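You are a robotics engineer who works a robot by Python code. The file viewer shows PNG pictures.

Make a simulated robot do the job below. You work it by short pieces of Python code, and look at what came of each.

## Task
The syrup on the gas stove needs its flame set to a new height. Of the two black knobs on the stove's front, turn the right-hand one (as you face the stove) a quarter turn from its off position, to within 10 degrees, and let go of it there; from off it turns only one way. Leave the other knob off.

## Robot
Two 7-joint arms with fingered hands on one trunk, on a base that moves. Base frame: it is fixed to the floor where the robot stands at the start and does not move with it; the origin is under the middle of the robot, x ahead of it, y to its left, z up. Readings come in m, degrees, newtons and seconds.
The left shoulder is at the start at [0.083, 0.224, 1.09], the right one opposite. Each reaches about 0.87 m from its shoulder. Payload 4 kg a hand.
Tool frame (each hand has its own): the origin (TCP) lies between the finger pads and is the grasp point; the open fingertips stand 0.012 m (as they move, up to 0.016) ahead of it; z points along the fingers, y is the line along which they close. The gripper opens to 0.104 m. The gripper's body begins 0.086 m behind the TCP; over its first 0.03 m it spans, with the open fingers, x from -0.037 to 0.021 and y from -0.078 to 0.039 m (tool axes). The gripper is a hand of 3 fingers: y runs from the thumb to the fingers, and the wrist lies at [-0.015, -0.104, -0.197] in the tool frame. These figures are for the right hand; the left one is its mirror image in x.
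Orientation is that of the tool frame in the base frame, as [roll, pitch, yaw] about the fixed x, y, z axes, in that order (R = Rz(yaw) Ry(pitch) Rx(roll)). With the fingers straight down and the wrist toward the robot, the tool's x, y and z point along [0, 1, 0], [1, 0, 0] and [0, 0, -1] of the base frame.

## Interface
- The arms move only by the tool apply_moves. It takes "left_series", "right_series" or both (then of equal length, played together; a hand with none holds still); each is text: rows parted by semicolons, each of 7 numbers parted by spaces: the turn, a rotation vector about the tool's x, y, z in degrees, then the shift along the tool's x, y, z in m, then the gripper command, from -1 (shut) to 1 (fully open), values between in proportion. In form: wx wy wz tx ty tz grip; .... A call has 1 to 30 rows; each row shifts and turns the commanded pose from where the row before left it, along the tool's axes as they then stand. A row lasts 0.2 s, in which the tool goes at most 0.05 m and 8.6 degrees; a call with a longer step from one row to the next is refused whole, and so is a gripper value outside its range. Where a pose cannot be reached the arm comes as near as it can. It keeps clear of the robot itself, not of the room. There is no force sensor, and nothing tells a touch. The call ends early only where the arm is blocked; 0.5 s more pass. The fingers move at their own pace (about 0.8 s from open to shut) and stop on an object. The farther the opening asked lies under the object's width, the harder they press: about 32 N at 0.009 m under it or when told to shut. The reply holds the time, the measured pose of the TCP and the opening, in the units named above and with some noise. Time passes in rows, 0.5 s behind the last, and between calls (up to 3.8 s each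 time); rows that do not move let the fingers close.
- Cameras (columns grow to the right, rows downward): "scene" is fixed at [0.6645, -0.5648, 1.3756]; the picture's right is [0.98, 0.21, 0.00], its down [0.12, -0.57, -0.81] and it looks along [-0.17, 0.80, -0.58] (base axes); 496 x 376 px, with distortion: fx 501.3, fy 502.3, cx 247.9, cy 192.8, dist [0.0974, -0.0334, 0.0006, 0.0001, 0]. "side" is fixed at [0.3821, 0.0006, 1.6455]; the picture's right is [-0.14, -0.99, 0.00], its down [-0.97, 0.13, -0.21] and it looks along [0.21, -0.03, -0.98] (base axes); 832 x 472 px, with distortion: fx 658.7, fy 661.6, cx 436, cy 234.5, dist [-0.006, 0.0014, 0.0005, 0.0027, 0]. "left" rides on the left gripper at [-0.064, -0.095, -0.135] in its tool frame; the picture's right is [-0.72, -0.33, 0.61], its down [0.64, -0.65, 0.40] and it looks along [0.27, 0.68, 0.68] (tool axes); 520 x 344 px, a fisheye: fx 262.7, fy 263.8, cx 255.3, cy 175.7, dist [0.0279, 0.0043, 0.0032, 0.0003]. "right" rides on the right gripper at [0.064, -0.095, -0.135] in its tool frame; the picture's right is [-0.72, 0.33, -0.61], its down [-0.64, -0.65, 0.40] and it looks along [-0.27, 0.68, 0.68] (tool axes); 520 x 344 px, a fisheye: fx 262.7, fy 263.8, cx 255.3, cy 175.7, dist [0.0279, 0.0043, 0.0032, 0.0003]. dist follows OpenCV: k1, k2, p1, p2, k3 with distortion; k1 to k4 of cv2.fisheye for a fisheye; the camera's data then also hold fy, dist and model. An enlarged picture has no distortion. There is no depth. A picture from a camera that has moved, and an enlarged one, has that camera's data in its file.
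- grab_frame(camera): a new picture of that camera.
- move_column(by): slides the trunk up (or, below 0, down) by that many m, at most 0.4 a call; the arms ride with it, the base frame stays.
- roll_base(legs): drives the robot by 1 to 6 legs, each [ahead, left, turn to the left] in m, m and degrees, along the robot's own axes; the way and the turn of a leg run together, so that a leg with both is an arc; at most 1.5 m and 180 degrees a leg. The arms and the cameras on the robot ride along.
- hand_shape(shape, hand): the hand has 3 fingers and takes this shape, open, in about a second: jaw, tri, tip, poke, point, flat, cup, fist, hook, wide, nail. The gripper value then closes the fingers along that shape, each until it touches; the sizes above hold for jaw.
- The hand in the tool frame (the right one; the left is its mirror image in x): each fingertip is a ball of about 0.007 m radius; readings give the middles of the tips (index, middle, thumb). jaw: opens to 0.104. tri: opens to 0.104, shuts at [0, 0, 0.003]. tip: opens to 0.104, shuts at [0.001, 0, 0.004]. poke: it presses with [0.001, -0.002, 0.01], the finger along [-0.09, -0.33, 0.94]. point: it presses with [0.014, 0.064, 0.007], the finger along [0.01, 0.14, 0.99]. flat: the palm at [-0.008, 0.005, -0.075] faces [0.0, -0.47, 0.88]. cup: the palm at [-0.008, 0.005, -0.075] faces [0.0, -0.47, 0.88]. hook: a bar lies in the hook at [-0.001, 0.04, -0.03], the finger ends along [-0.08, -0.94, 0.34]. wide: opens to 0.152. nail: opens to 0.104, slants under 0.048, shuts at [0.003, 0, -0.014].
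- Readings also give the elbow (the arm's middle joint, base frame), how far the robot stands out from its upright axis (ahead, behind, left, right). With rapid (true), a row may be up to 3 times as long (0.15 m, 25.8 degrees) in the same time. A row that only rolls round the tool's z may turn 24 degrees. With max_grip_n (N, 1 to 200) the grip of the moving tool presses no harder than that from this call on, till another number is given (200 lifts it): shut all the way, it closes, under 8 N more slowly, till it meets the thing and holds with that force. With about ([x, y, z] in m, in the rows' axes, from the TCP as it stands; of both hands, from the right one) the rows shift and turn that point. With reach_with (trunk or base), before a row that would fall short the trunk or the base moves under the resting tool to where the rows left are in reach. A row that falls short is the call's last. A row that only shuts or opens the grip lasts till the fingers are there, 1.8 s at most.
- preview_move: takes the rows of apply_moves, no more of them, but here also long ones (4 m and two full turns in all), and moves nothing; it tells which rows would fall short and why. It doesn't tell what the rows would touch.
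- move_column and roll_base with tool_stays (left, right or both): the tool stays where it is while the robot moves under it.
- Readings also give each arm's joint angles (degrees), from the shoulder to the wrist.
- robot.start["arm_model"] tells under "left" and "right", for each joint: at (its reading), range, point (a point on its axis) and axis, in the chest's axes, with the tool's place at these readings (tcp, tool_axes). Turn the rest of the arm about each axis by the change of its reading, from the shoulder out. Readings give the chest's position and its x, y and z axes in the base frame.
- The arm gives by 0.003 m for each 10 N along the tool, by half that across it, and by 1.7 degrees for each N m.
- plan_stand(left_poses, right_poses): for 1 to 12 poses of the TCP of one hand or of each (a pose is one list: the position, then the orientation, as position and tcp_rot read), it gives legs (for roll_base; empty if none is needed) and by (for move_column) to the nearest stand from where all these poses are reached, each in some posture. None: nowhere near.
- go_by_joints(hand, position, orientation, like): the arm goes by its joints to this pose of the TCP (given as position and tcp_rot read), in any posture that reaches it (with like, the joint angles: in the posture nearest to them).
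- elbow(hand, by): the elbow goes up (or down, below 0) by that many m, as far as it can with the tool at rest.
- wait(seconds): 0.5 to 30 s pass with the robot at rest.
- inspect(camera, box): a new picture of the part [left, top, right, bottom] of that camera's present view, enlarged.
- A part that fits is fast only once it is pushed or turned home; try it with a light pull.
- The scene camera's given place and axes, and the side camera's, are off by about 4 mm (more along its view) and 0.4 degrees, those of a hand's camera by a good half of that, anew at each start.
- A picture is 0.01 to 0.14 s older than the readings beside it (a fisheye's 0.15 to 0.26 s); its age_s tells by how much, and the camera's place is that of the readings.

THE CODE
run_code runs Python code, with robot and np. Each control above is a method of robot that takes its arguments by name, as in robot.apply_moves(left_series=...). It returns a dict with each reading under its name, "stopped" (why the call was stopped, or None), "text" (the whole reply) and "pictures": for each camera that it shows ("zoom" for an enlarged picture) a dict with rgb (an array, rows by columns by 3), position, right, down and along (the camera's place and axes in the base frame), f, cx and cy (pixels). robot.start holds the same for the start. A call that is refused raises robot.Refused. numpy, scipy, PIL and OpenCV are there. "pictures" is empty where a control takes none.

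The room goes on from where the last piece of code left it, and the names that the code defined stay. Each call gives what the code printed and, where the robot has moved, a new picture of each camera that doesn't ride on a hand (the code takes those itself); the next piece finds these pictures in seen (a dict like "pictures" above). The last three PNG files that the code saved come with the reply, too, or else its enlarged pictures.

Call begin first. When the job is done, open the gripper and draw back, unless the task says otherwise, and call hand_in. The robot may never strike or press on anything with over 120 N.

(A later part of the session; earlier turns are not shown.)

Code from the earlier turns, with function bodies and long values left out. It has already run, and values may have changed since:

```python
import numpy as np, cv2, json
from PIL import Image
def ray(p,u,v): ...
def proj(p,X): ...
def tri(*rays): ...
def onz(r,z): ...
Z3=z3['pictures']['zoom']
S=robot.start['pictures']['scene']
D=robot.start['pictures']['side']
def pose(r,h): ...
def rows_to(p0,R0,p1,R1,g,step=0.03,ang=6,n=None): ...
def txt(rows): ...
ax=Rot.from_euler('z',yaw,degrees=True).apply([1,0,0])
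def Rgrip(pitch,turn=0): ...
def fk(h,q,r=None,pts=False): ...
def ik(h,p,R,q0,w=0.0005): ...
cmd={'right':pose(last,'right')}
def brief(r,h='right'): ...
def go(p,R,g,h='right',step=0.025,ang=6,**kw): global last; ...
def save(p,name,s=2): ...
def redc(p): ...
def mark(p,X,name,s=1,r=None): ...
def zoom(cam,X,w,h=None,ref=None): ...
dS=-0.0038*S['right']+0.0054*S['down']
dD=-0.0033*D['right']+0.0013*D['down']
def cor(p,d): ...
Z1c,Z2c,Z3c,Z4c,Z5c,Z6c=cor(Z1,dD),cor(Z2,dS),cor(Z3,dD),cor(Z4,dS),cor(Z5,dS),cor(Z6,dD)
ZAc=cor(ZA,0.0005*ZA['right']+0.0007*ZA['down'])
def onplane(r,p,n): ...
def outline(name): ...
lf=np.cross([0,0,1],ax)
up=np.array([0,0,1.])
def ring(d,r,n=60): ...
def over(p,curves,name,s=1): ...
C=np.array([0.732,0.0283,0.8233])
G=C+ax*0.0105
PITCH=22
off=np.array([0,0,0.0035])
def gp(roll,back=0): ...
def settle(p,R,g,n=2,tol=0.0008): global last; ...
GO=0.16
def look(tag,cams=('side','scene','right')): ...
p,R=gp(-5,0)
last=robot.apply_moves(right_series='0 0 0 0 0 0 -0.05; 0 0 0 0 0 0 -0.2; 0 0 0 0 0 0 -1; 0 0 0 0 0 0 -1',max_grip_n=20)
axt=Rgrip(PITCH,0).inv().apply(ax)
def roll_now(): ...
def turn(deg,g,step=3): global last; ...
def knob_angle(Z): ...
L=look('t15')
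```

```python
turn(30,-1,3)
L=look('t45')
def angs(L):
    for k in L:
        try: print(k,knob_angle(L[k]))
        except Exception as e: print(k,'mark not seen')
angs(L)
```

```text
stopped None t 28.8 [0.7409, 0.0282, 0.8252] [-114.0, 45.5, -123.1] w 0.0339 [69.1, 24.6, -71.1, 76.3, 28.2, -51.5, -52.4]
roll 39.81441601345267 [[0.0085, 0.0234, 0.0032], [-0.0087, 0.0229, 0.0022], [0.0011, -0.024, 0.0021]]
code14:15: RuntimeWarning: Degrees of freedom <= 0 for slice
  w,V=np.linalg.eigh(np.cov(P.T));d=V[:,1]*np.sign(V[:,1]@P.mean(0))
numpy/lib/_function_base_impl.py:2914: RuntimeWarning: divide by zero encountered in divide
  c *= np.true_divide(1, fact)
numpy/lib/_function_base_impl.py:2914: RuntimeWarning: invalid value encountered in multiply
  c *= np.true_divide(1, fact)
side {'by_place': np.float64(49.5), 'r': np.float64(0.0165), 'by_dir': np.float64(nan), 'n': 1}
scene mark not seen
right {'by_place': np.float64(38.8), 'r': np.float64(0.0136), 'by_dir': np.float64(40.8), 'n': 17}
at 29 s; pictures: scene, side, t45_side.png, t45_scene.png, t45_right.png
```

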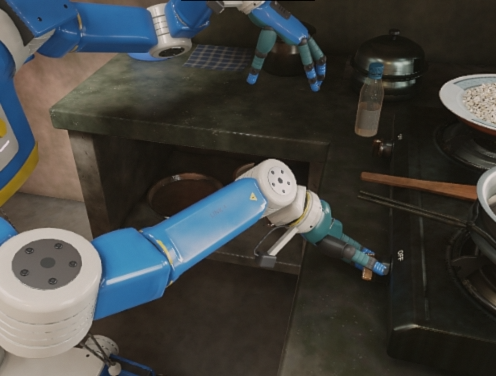

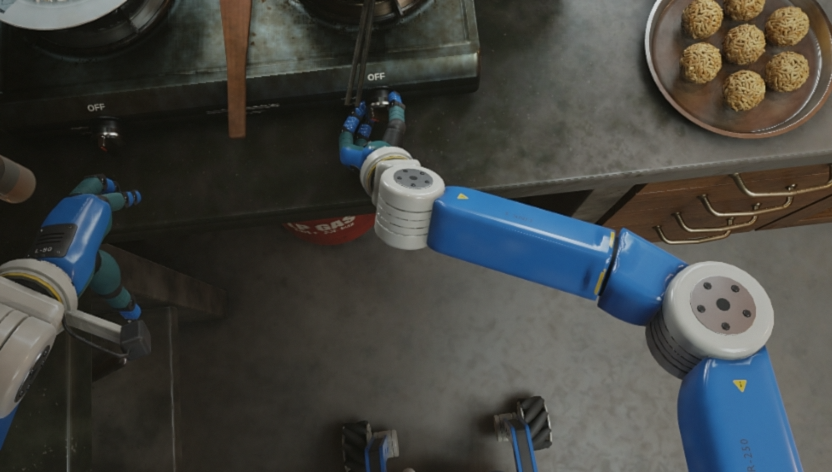

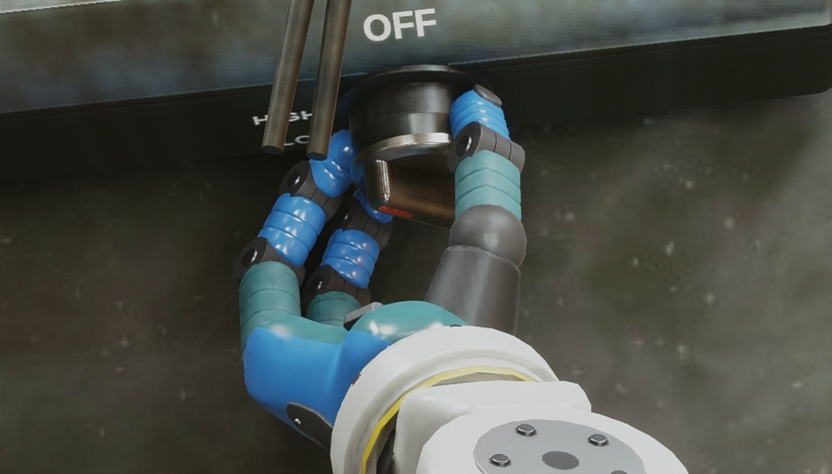

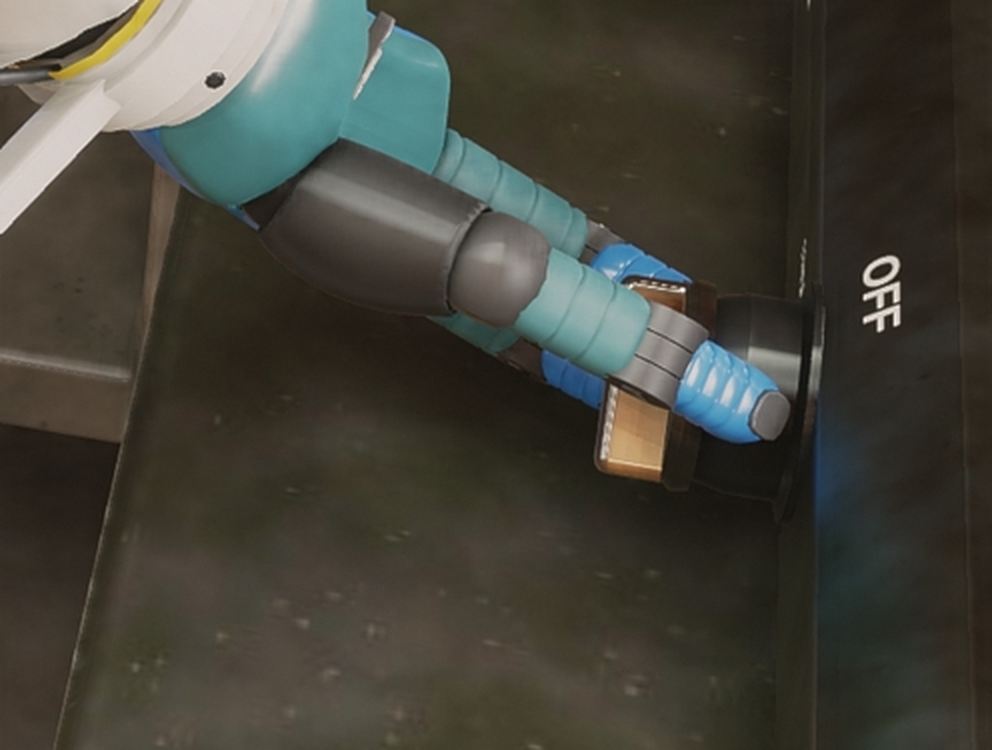

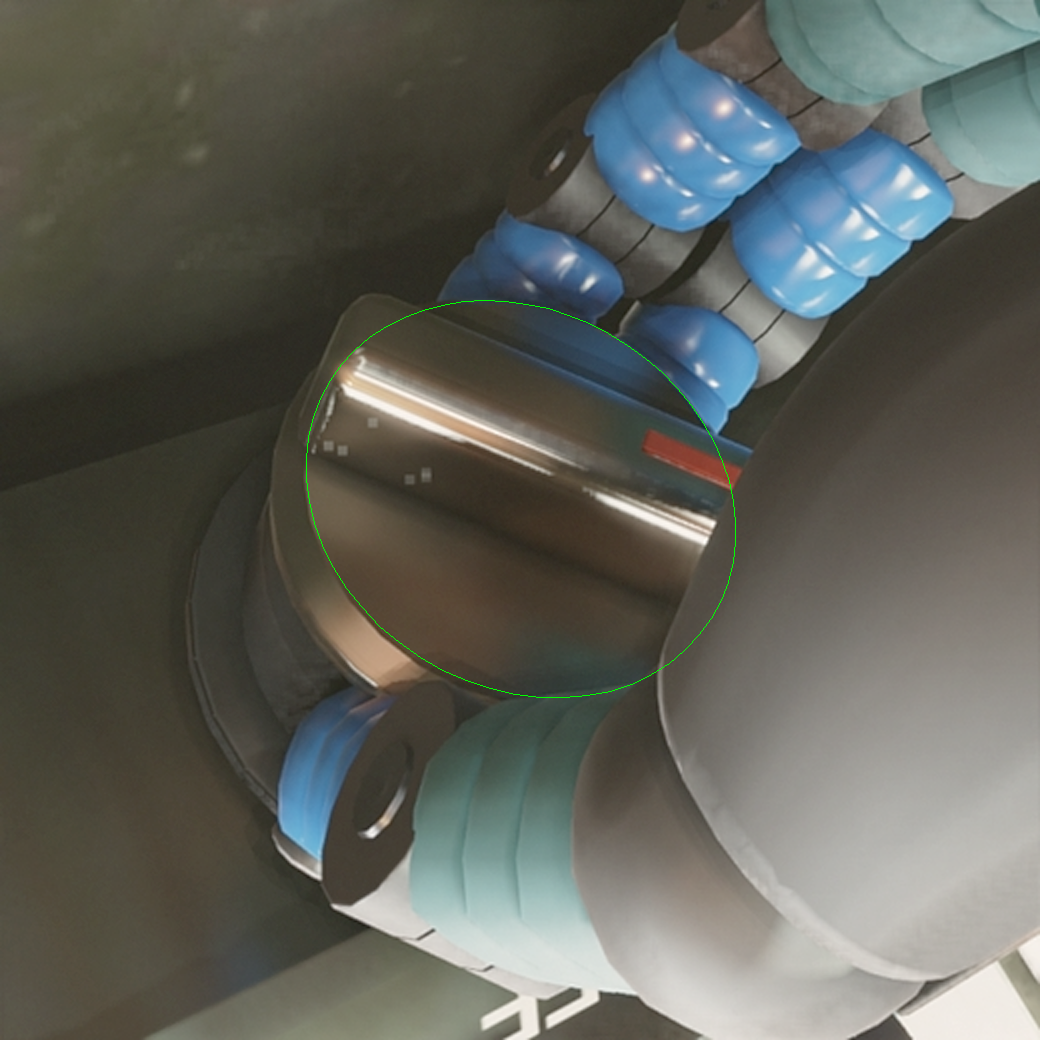

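```python
def redc(p):
    im=p['rgb'].astype(int);m=(im[...,0]>60)&(im[...,0]>2.3*im[...,1])&(im[...,0]>2.3*im[...,2])
    # keep near the knob only
    c0=proj(p,C-ax*0.0135)[0];rad=p['f']*0.024/np.linalg.norm(C-p['position'])*1.2
    yy,xx=np.mgrid[:m.shape[0],:m.shape[1]];m&=np.hypot(xx-c0[0],yy-c0[1])<rad
    n,l,st,c=cv2.connectedComponentsWithStats(m.astype(np.uint8));i=1+np.argmax(st[1:,4]);return c[i],st[i],l==i
angs(L)
last=robot.apply_moves(right_series='0 0 0 0 0 0 0.0; 0 0 0 0 0 0 0.0');brief(last);print(last['right_fingertips'])
assert last['right_grip_width']>0.048
turn(-15,0.0,4)
turn(-30,0.1,4)
L=look('back');angs(L)
```

```text
side {'by_place': np.float64(53.5), 'r': np.float64(0.0117), 'by_dir': np.float64(46.0), 'n': 80}
scene mark not seen
right {'by_place': np.float64(41.1), 'r': np.float64(0.0105), 'by_dir': np.float64(45.1), 'n': 458}
stopped None t 30.2 [0.7396, 0.0289, 0.8239] [-113.7, 45.0, -122.9] w 0.0518 [69.3, 24.4, -71.3, 76.2, 28.4, -51.9, -52.6]
[[0.0095, 0.0329, 0.0035], [-0.009, 0.0324, 0.0042], [-0.0001, -0.0337, 0.0028]]
stopped None t 32.1 [0.7397, 0.0304, 0.8224] [-127.8, 57.1, -134.0] w 0.0518 [62.9, 27.5, -65.6, 79.8, 24.4, -42.3, -45.5]
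roll 25.415608918718984 [[0.0095, 0.0329, 0.0035], [-0.009, 0.0324, 0.0042], [-0.0001, -0.0337, 0.0028]]
stopped None t 34.3 [0.7396, 0.0285, 0.8224] [167.7, 67.5, 167.3] w 0.0555 [48.3, 27.2, -51.6, 80.4, 17.2, -20.0, -34.6]
roll -4.676081651043516 [[0.009, 0.0361, 0.0032], [-0.008, 0.0362, 0.0038], [-0.0003, -0.0363, 0.0029]]
side {'by_place': np.float64(55.0), 'r': np.float64(0.0115), 'by_dir': np.float64(45.2), 'n': 73}
scene {'by_place': np.float64(67.8), 'r': np.float64(0.0185), 'by_dir': np.float64(109.9), 'n': 2}
right {'by_place': np.float64(49.7), 'r': np.float64(0.0138), 'by_dir': np.float64(44.6), 'n': 469}
at 34 s; pictures: scene, side, back_side.png, back_scene.png, back_right.png
```

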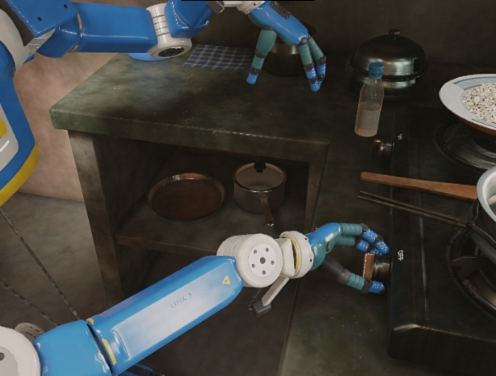

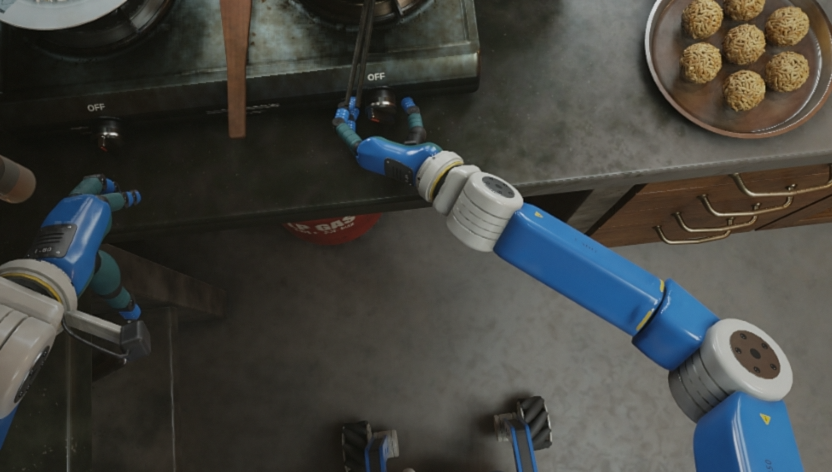

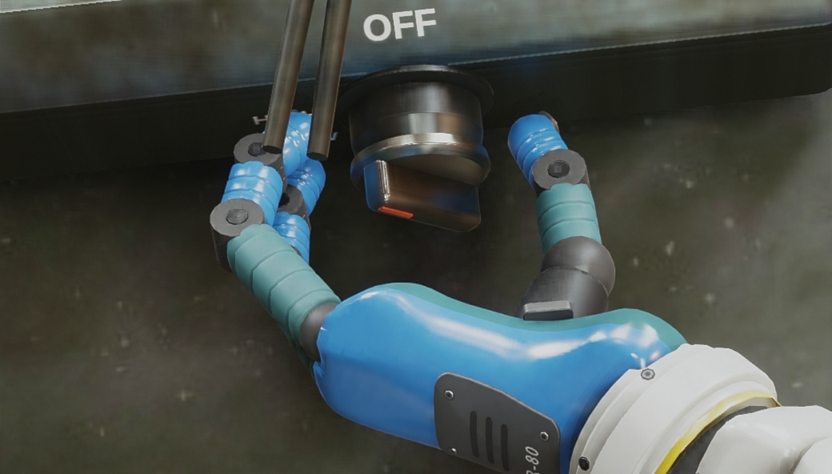

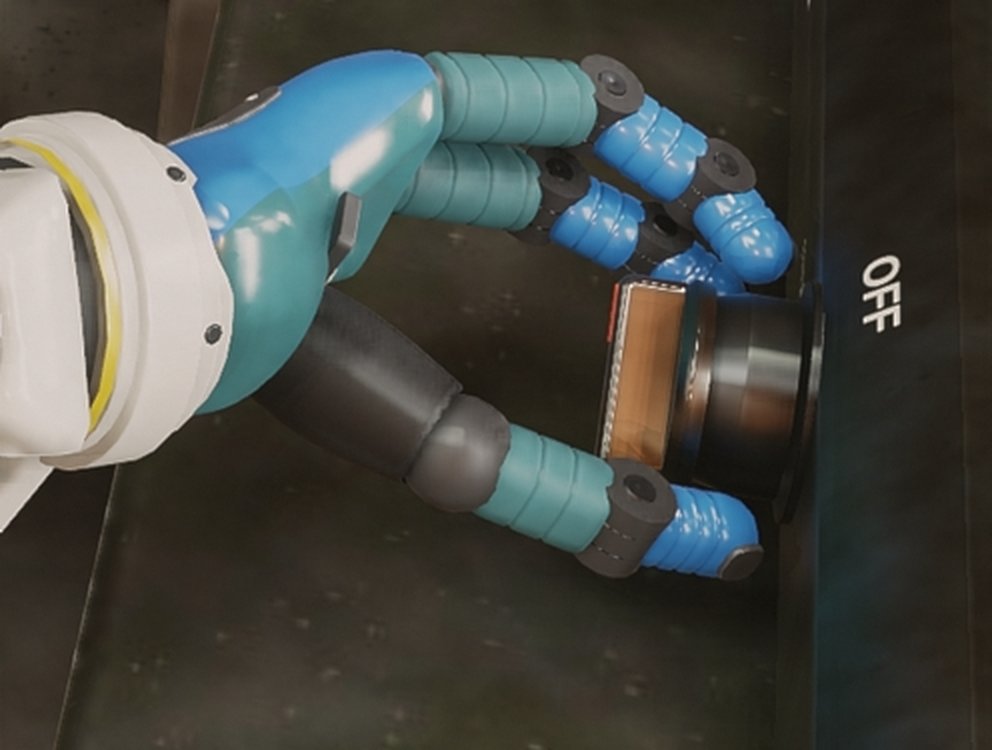

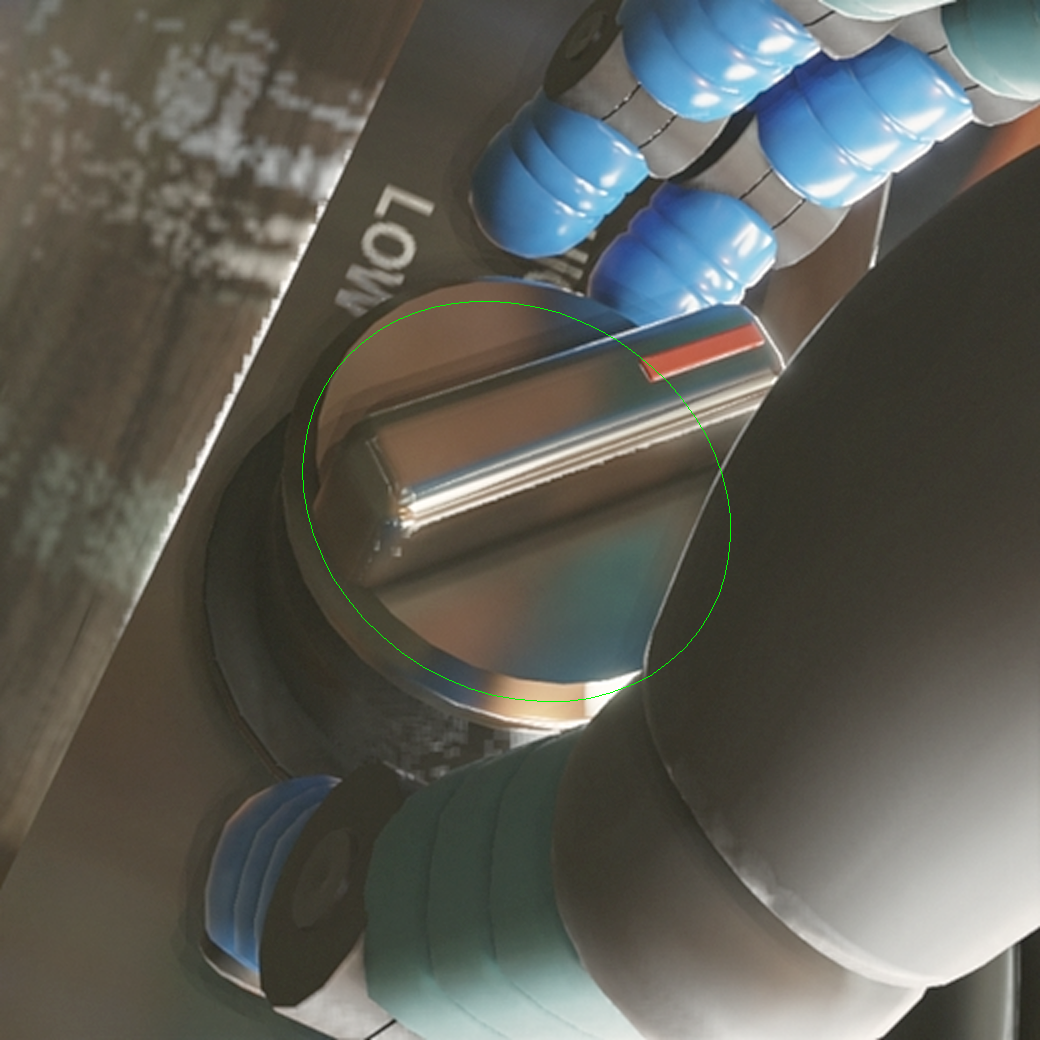

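```python
last=robot.apply_moves(right_series='0 0 0 0 0 0 -0.05; 0 0 0 0 0 0 -0.2; 0 0 0 0 0 0 -1; 0 0 0 0 0 0 -1',max_grip_n=20);brief(last);print(last['right_fingertips'],roll_now())
L=look('g2',('right',));angs(L)
a=knob_angle(L['right'])['by_dir']-0.3
assert 40<a<50
turn(90-a,-1,3)
L=look('t90');angs(L)
```

```text
stopped None t 36.0 [0.7387, 0.0274, 0.8222] [167.5, 67.4, 167.3] w 0.0346 [48.4, 27.5, -51.8, 80.4, 17.5, -19.6, -34.6]
[[0.0078, 0.0223, 0.0027], [-0.0088, 0.0238, 0.0026], [-0.0005, -0.0238, 0.0019]] -4.770852282489638
right {'by_place': np.float64(46.9), 'r': np.float64(0.014), 'by_dir': np.float64(44.3), 'n': 461}
stopped None t 39.5 [0.7395, 0.0271, 0.8243] [-113.3, 44.4, -122.8] w 0.034 [69.7, 24.3, -71.8, 75.9, 28.5, -52.4, -52.5]
roll 41.01098612868425 [[0.0078, 0.0223, 0.0027], [-0.0088, 0.0238, 0.0026], [-0.0005, -0.0238, 0.0019]]
side {'by_place': np.float64(98.7), 'r': np.float64(0.0114), 'by_dir': np.float64(90.1), 'n': 27}
scene mark not seen
right {'by_place': np.float64(88.6), 'r': np.float64(0.013), 'by_dir': np.float64(89.7), 'n': 601}
at 40 s; pictures: scene, side, t90_side.png, t90_scene.png, t90_right.png
```

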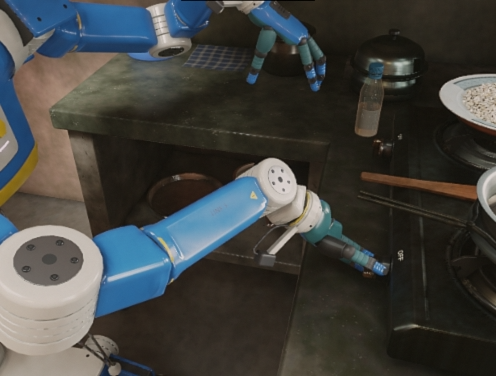

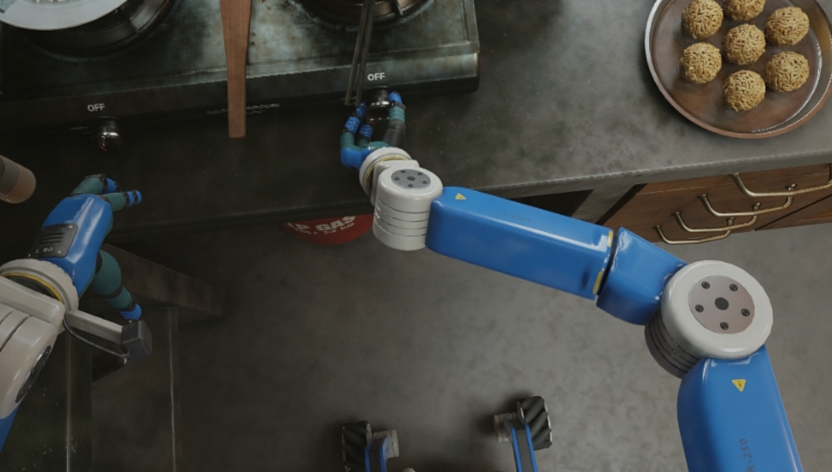

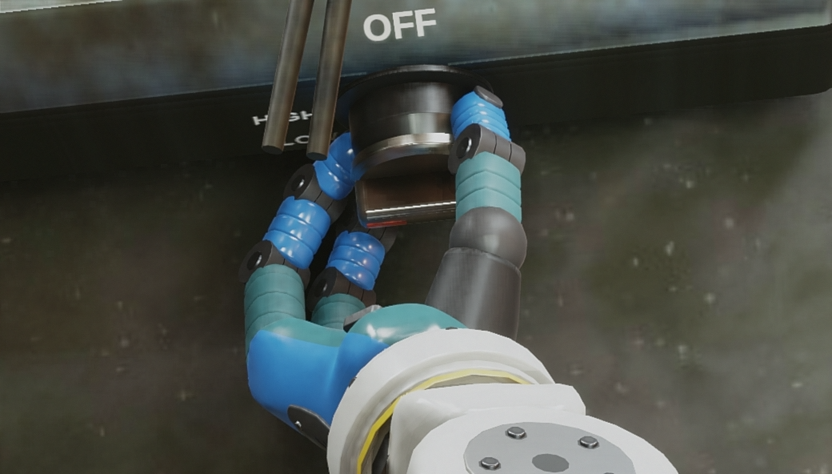

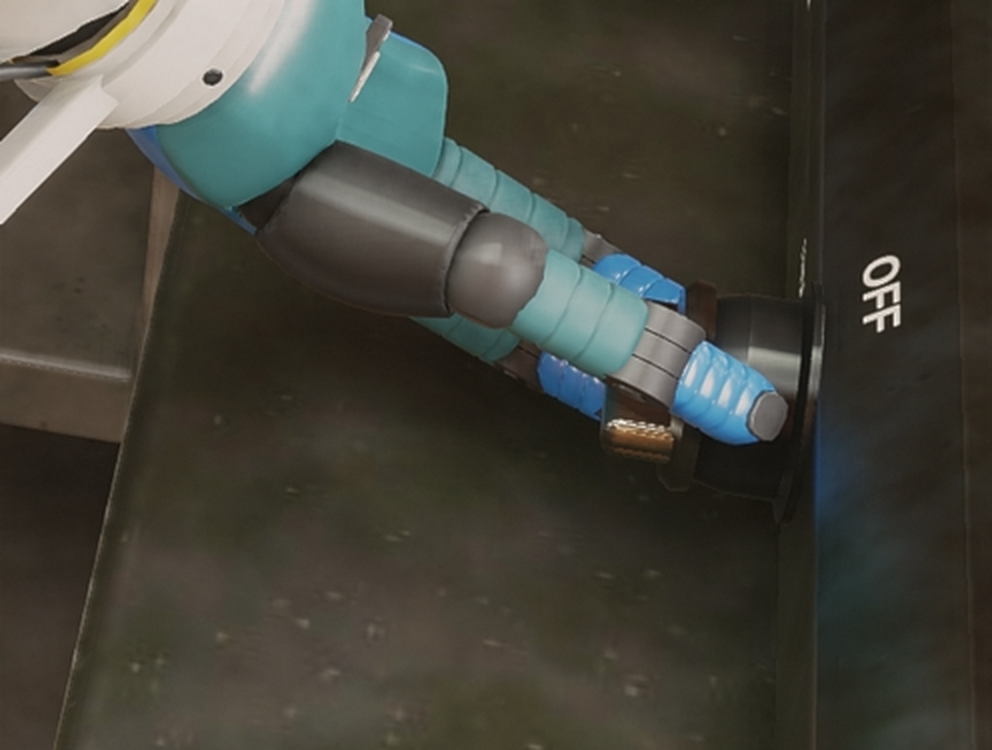

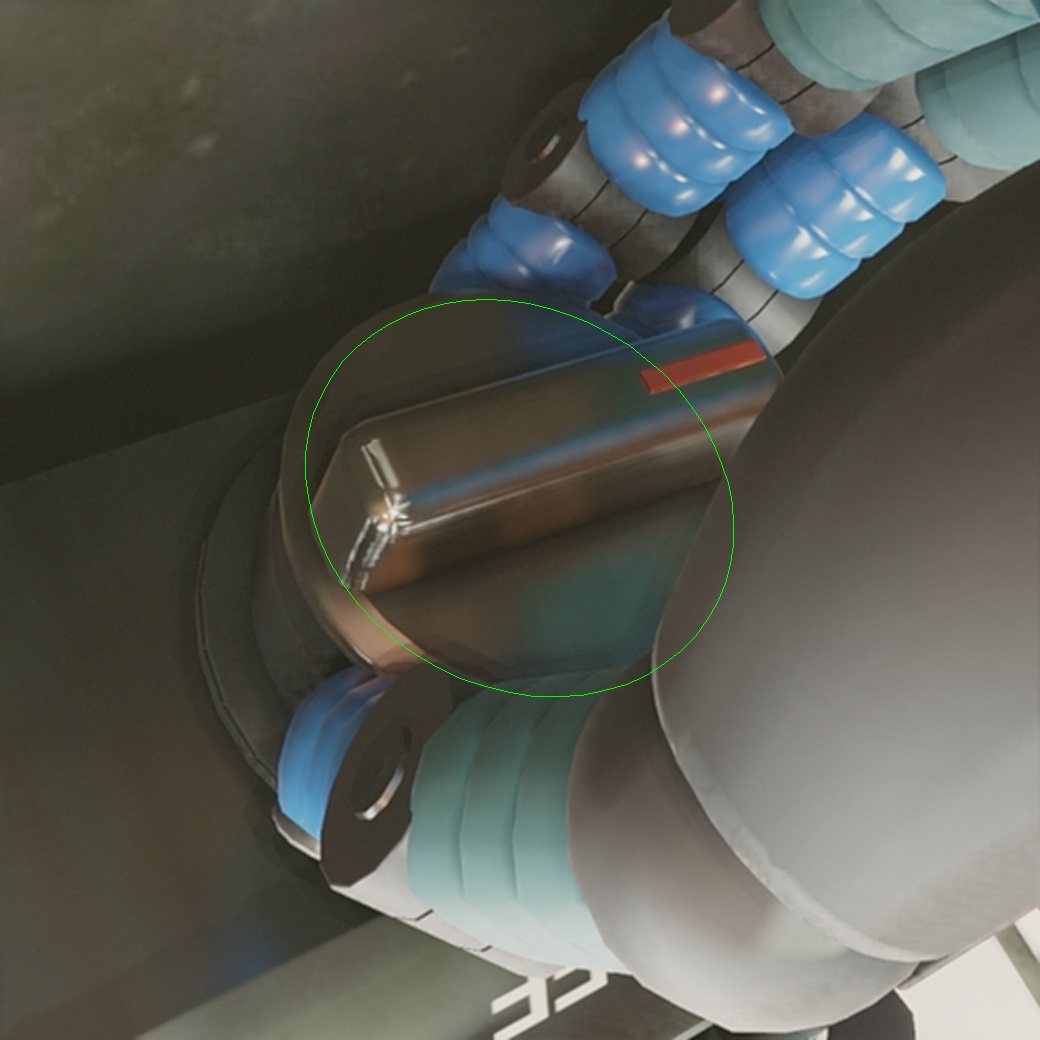

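```python
last=robot.apply_moves(right_series='0 0 0 0 0 0 0.0; 0 0 0 0 0 0 0.0');brief(last)
assert last['right_grip_width']>0.048
cmd['right']=pose(last,'right');p,R=cmd['right']
go(p-ax*0.045,R,0.0,step=0.009)
go(p-ax*0.12+[0,0,0.03],Rgrip(PITCH,20),0.0,step=0.02)
go([0.60,0.026,0.885],Rgrip(15,0),1.0,step=0.02)
L=look('end');angs(L)
```

```text
stopped None t 40.9 [0.7383, 0.0309, 0.8254] [-113.4, 44.5, -122.8] w 0.0519 [69.8, 24.2, -71.8, 76.1, 28.6, -52.7, -52.4]
stopped None t 42.5 [0.6942, 0.0303, 0.8233] [-113.4, 44.5, -122.8] w 0.0519 [67.9, 27.4, -72.9, 87.7, 24.8, -59.1, -46.5]
 err [ 0.0009 -0.0017 -0.0021] [0. 0. 0.]
stopped None t 43.8 [0.6184, 0.0333, 0.8539] [-135.4, 60.5, -140.9] w 0.0519 [56.7, 35.4, -65.0, 109.9, 14.5, -58.5, -30.8]
 err [ 0.0001 -0.0006 -0.0015] [-0.2293 -0.0487 -0.0691]
stopped None t 45.3 [0.5993, 0.0245, 0.8821] [-178.5, 75.4, 180.0] w 0.0975 [41.9, 38.3, -56.5, 117.7, -4.3, -44.5, -19.5]
 err [-0.0007 -0.0015 -0.0029] [-0.3882 -0.3951 -0.0002]
side {'by_place': np.float64(98.2), 'r': np.float64(0.0136), 'by_dir': np.float64(89.6), 'n': 43}
scene mark not seen
right {'by_place': np.float64(90.9), 'r': np.float64(0.013), 'by_dir': np.float64(89.4), 'n': 193}
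at 47 s; pictures: scene, side, end_side.png, end_scene.png, end_right.png
```

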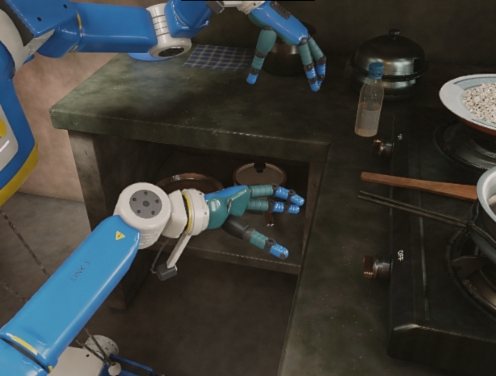

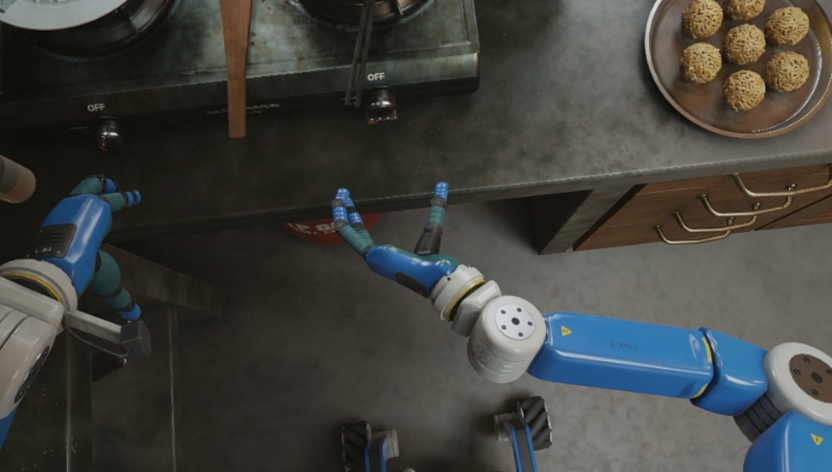

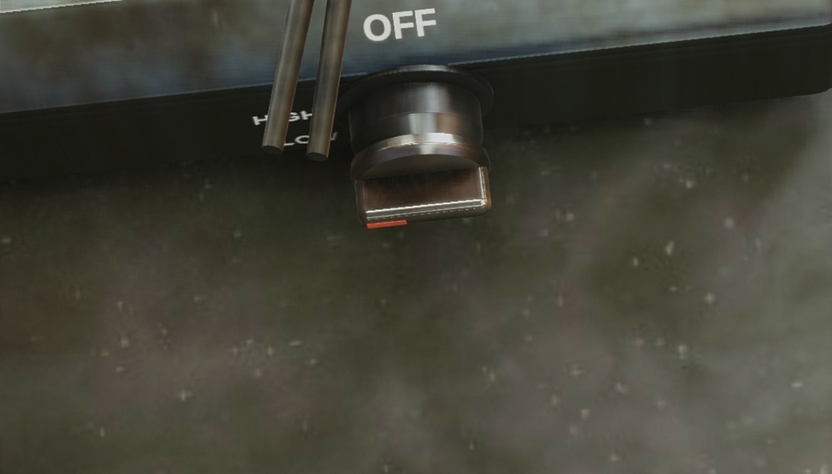

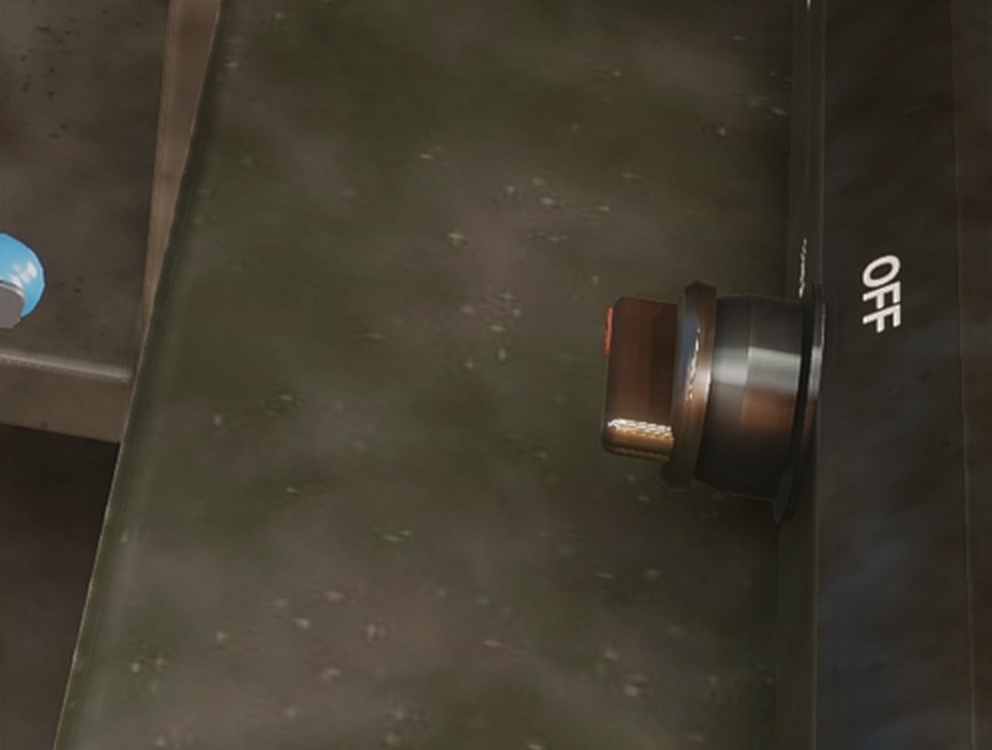

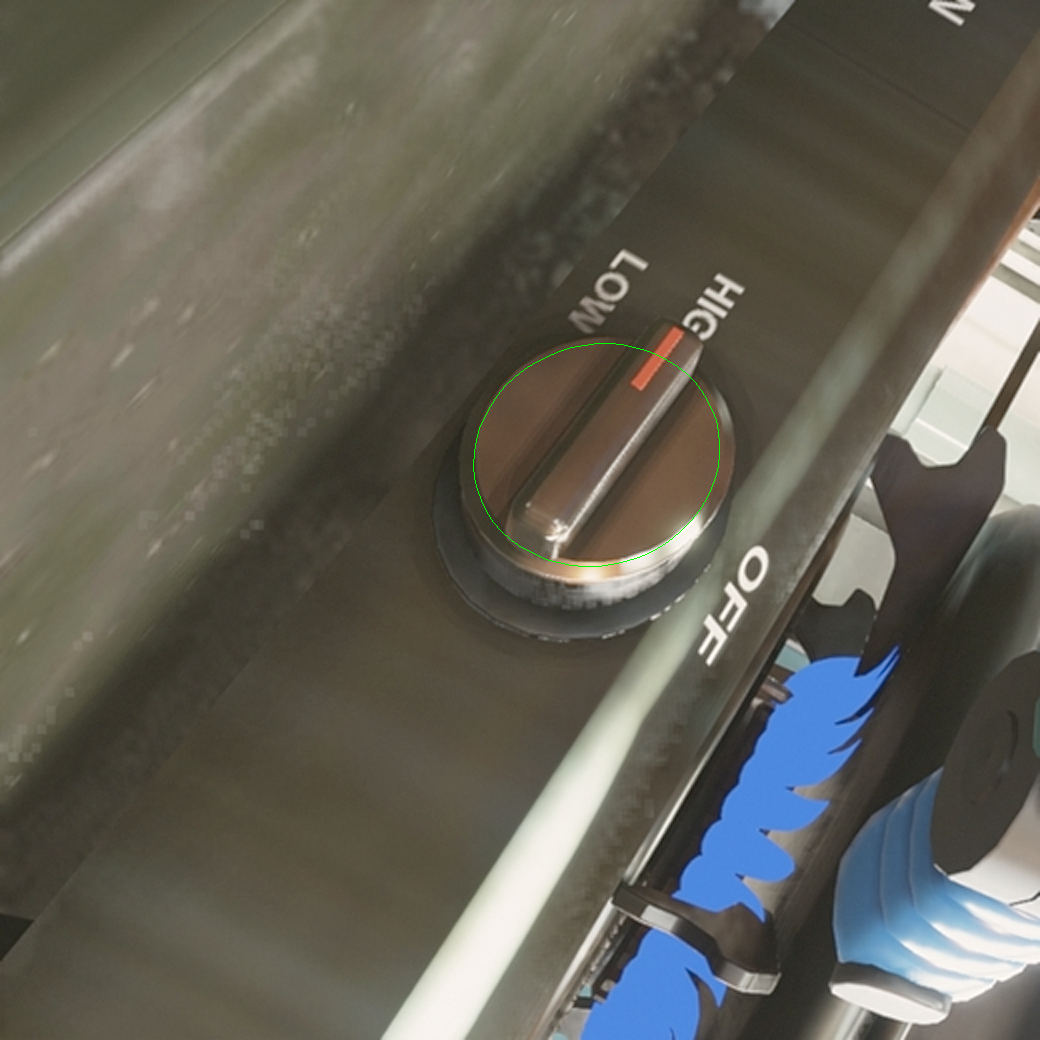

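```python
go([0.55,-0.06,0.95],Rgrip(15,0),1.0,step=0.025)
last=robot.wait(seconds=3)
L=look('fin',('side','right'));angs(L)
Z3b=robot.inspect(camera='side',box=[60,80,160,180])['pictures']['zoom']
Image.fromarray(np.vstack([Z3['rgb'],Z3b['rgb']])).save('leftknob.png')
```

```text
stopped None t 50.1 [0.548, -0.0615, 0.9458] [-178.5, 75.4, 180.0] w 0.0975 [39.4, 58.7, -49.3, 136.9, 5.9, -46.1, -17.1]
 err [-0.002  -0.0015 -0.0042] [-0.3882 -0.3951 -0.0002]
side {'by_place': np.float64(100.1), 'r': np.float64(0.0113), 'by_dir': np.float64(88.8), 'n': 27}
right {'by_place': np.float64(95.4), 'r': np.float64(0.0137), 'by_dir': np.float64(90.0), 'n': 100}
at 55 s; pictures: scene, side, fin_side.png, fin_right.png, leftknob.png
```

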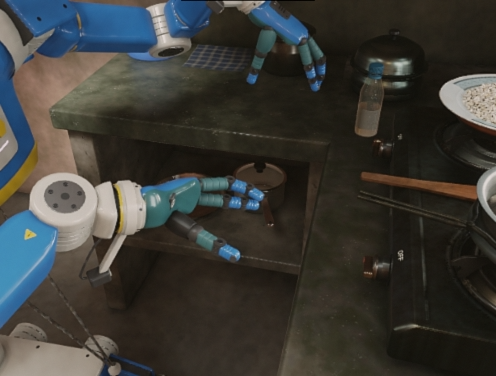

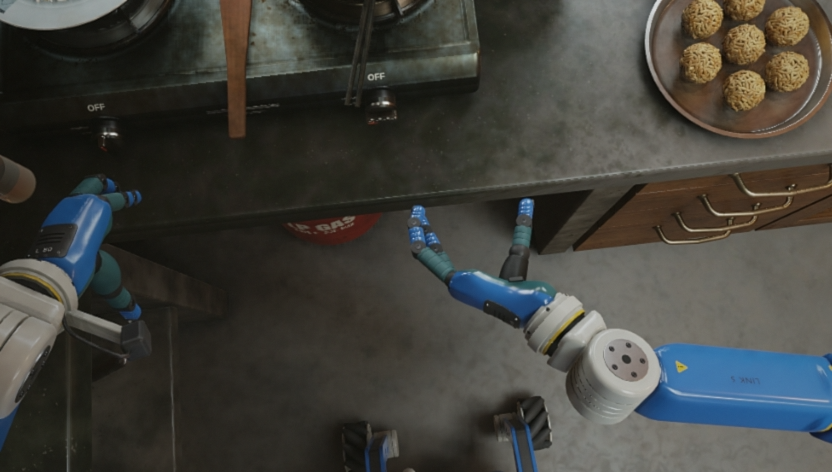

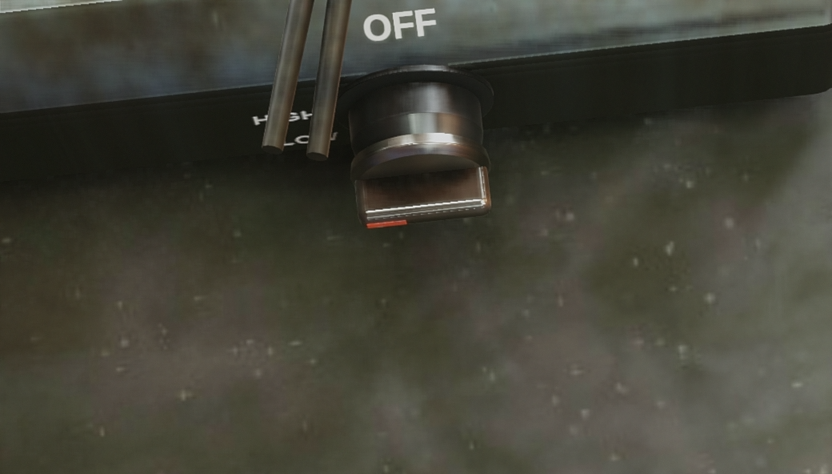

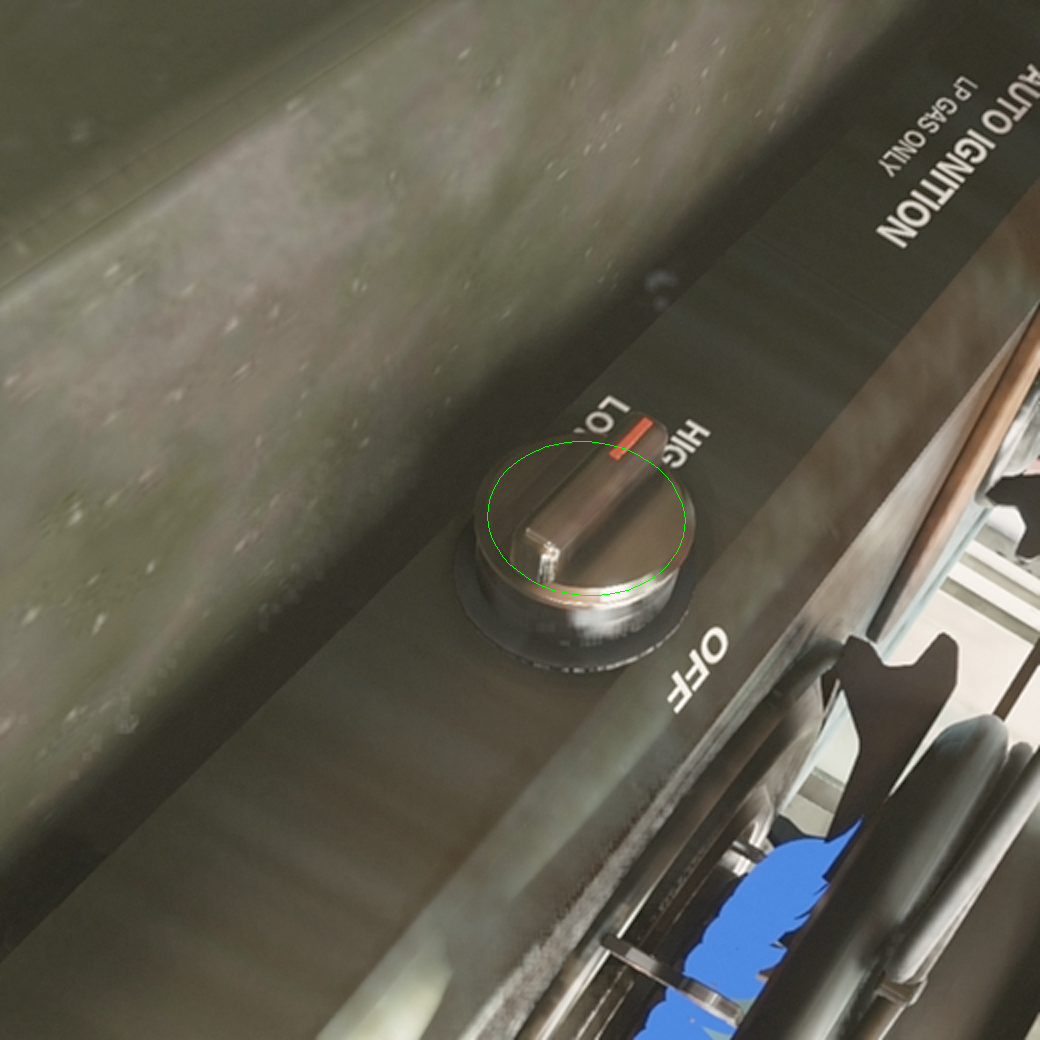

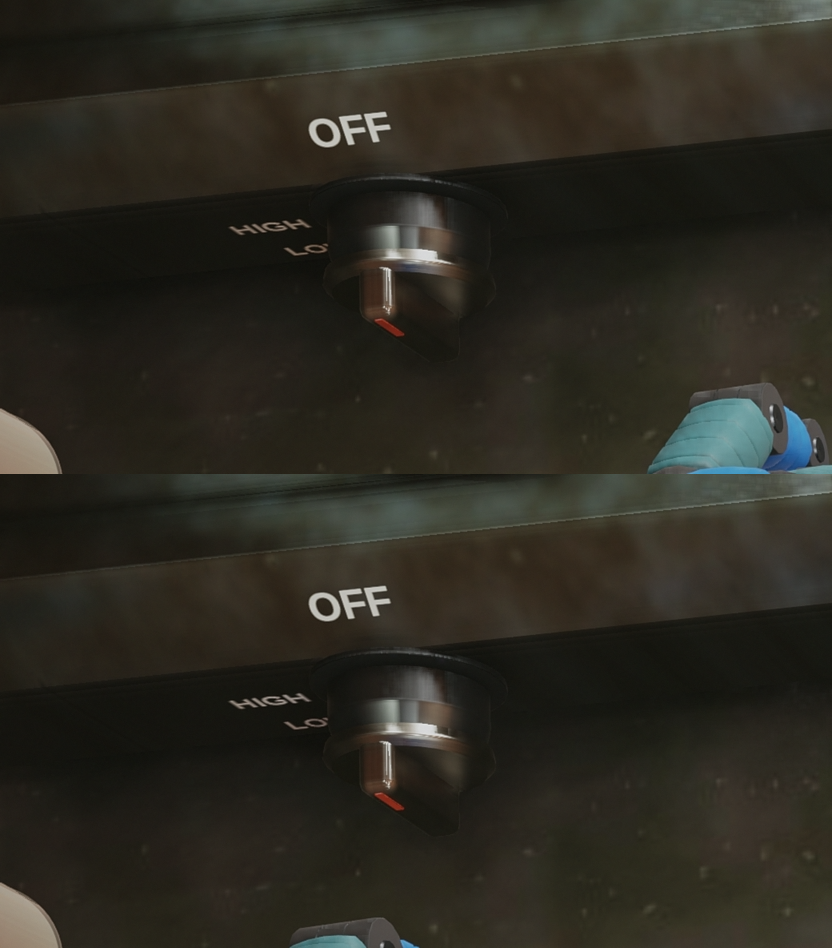

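Request:
hand_in()

```text
Handed in.
```

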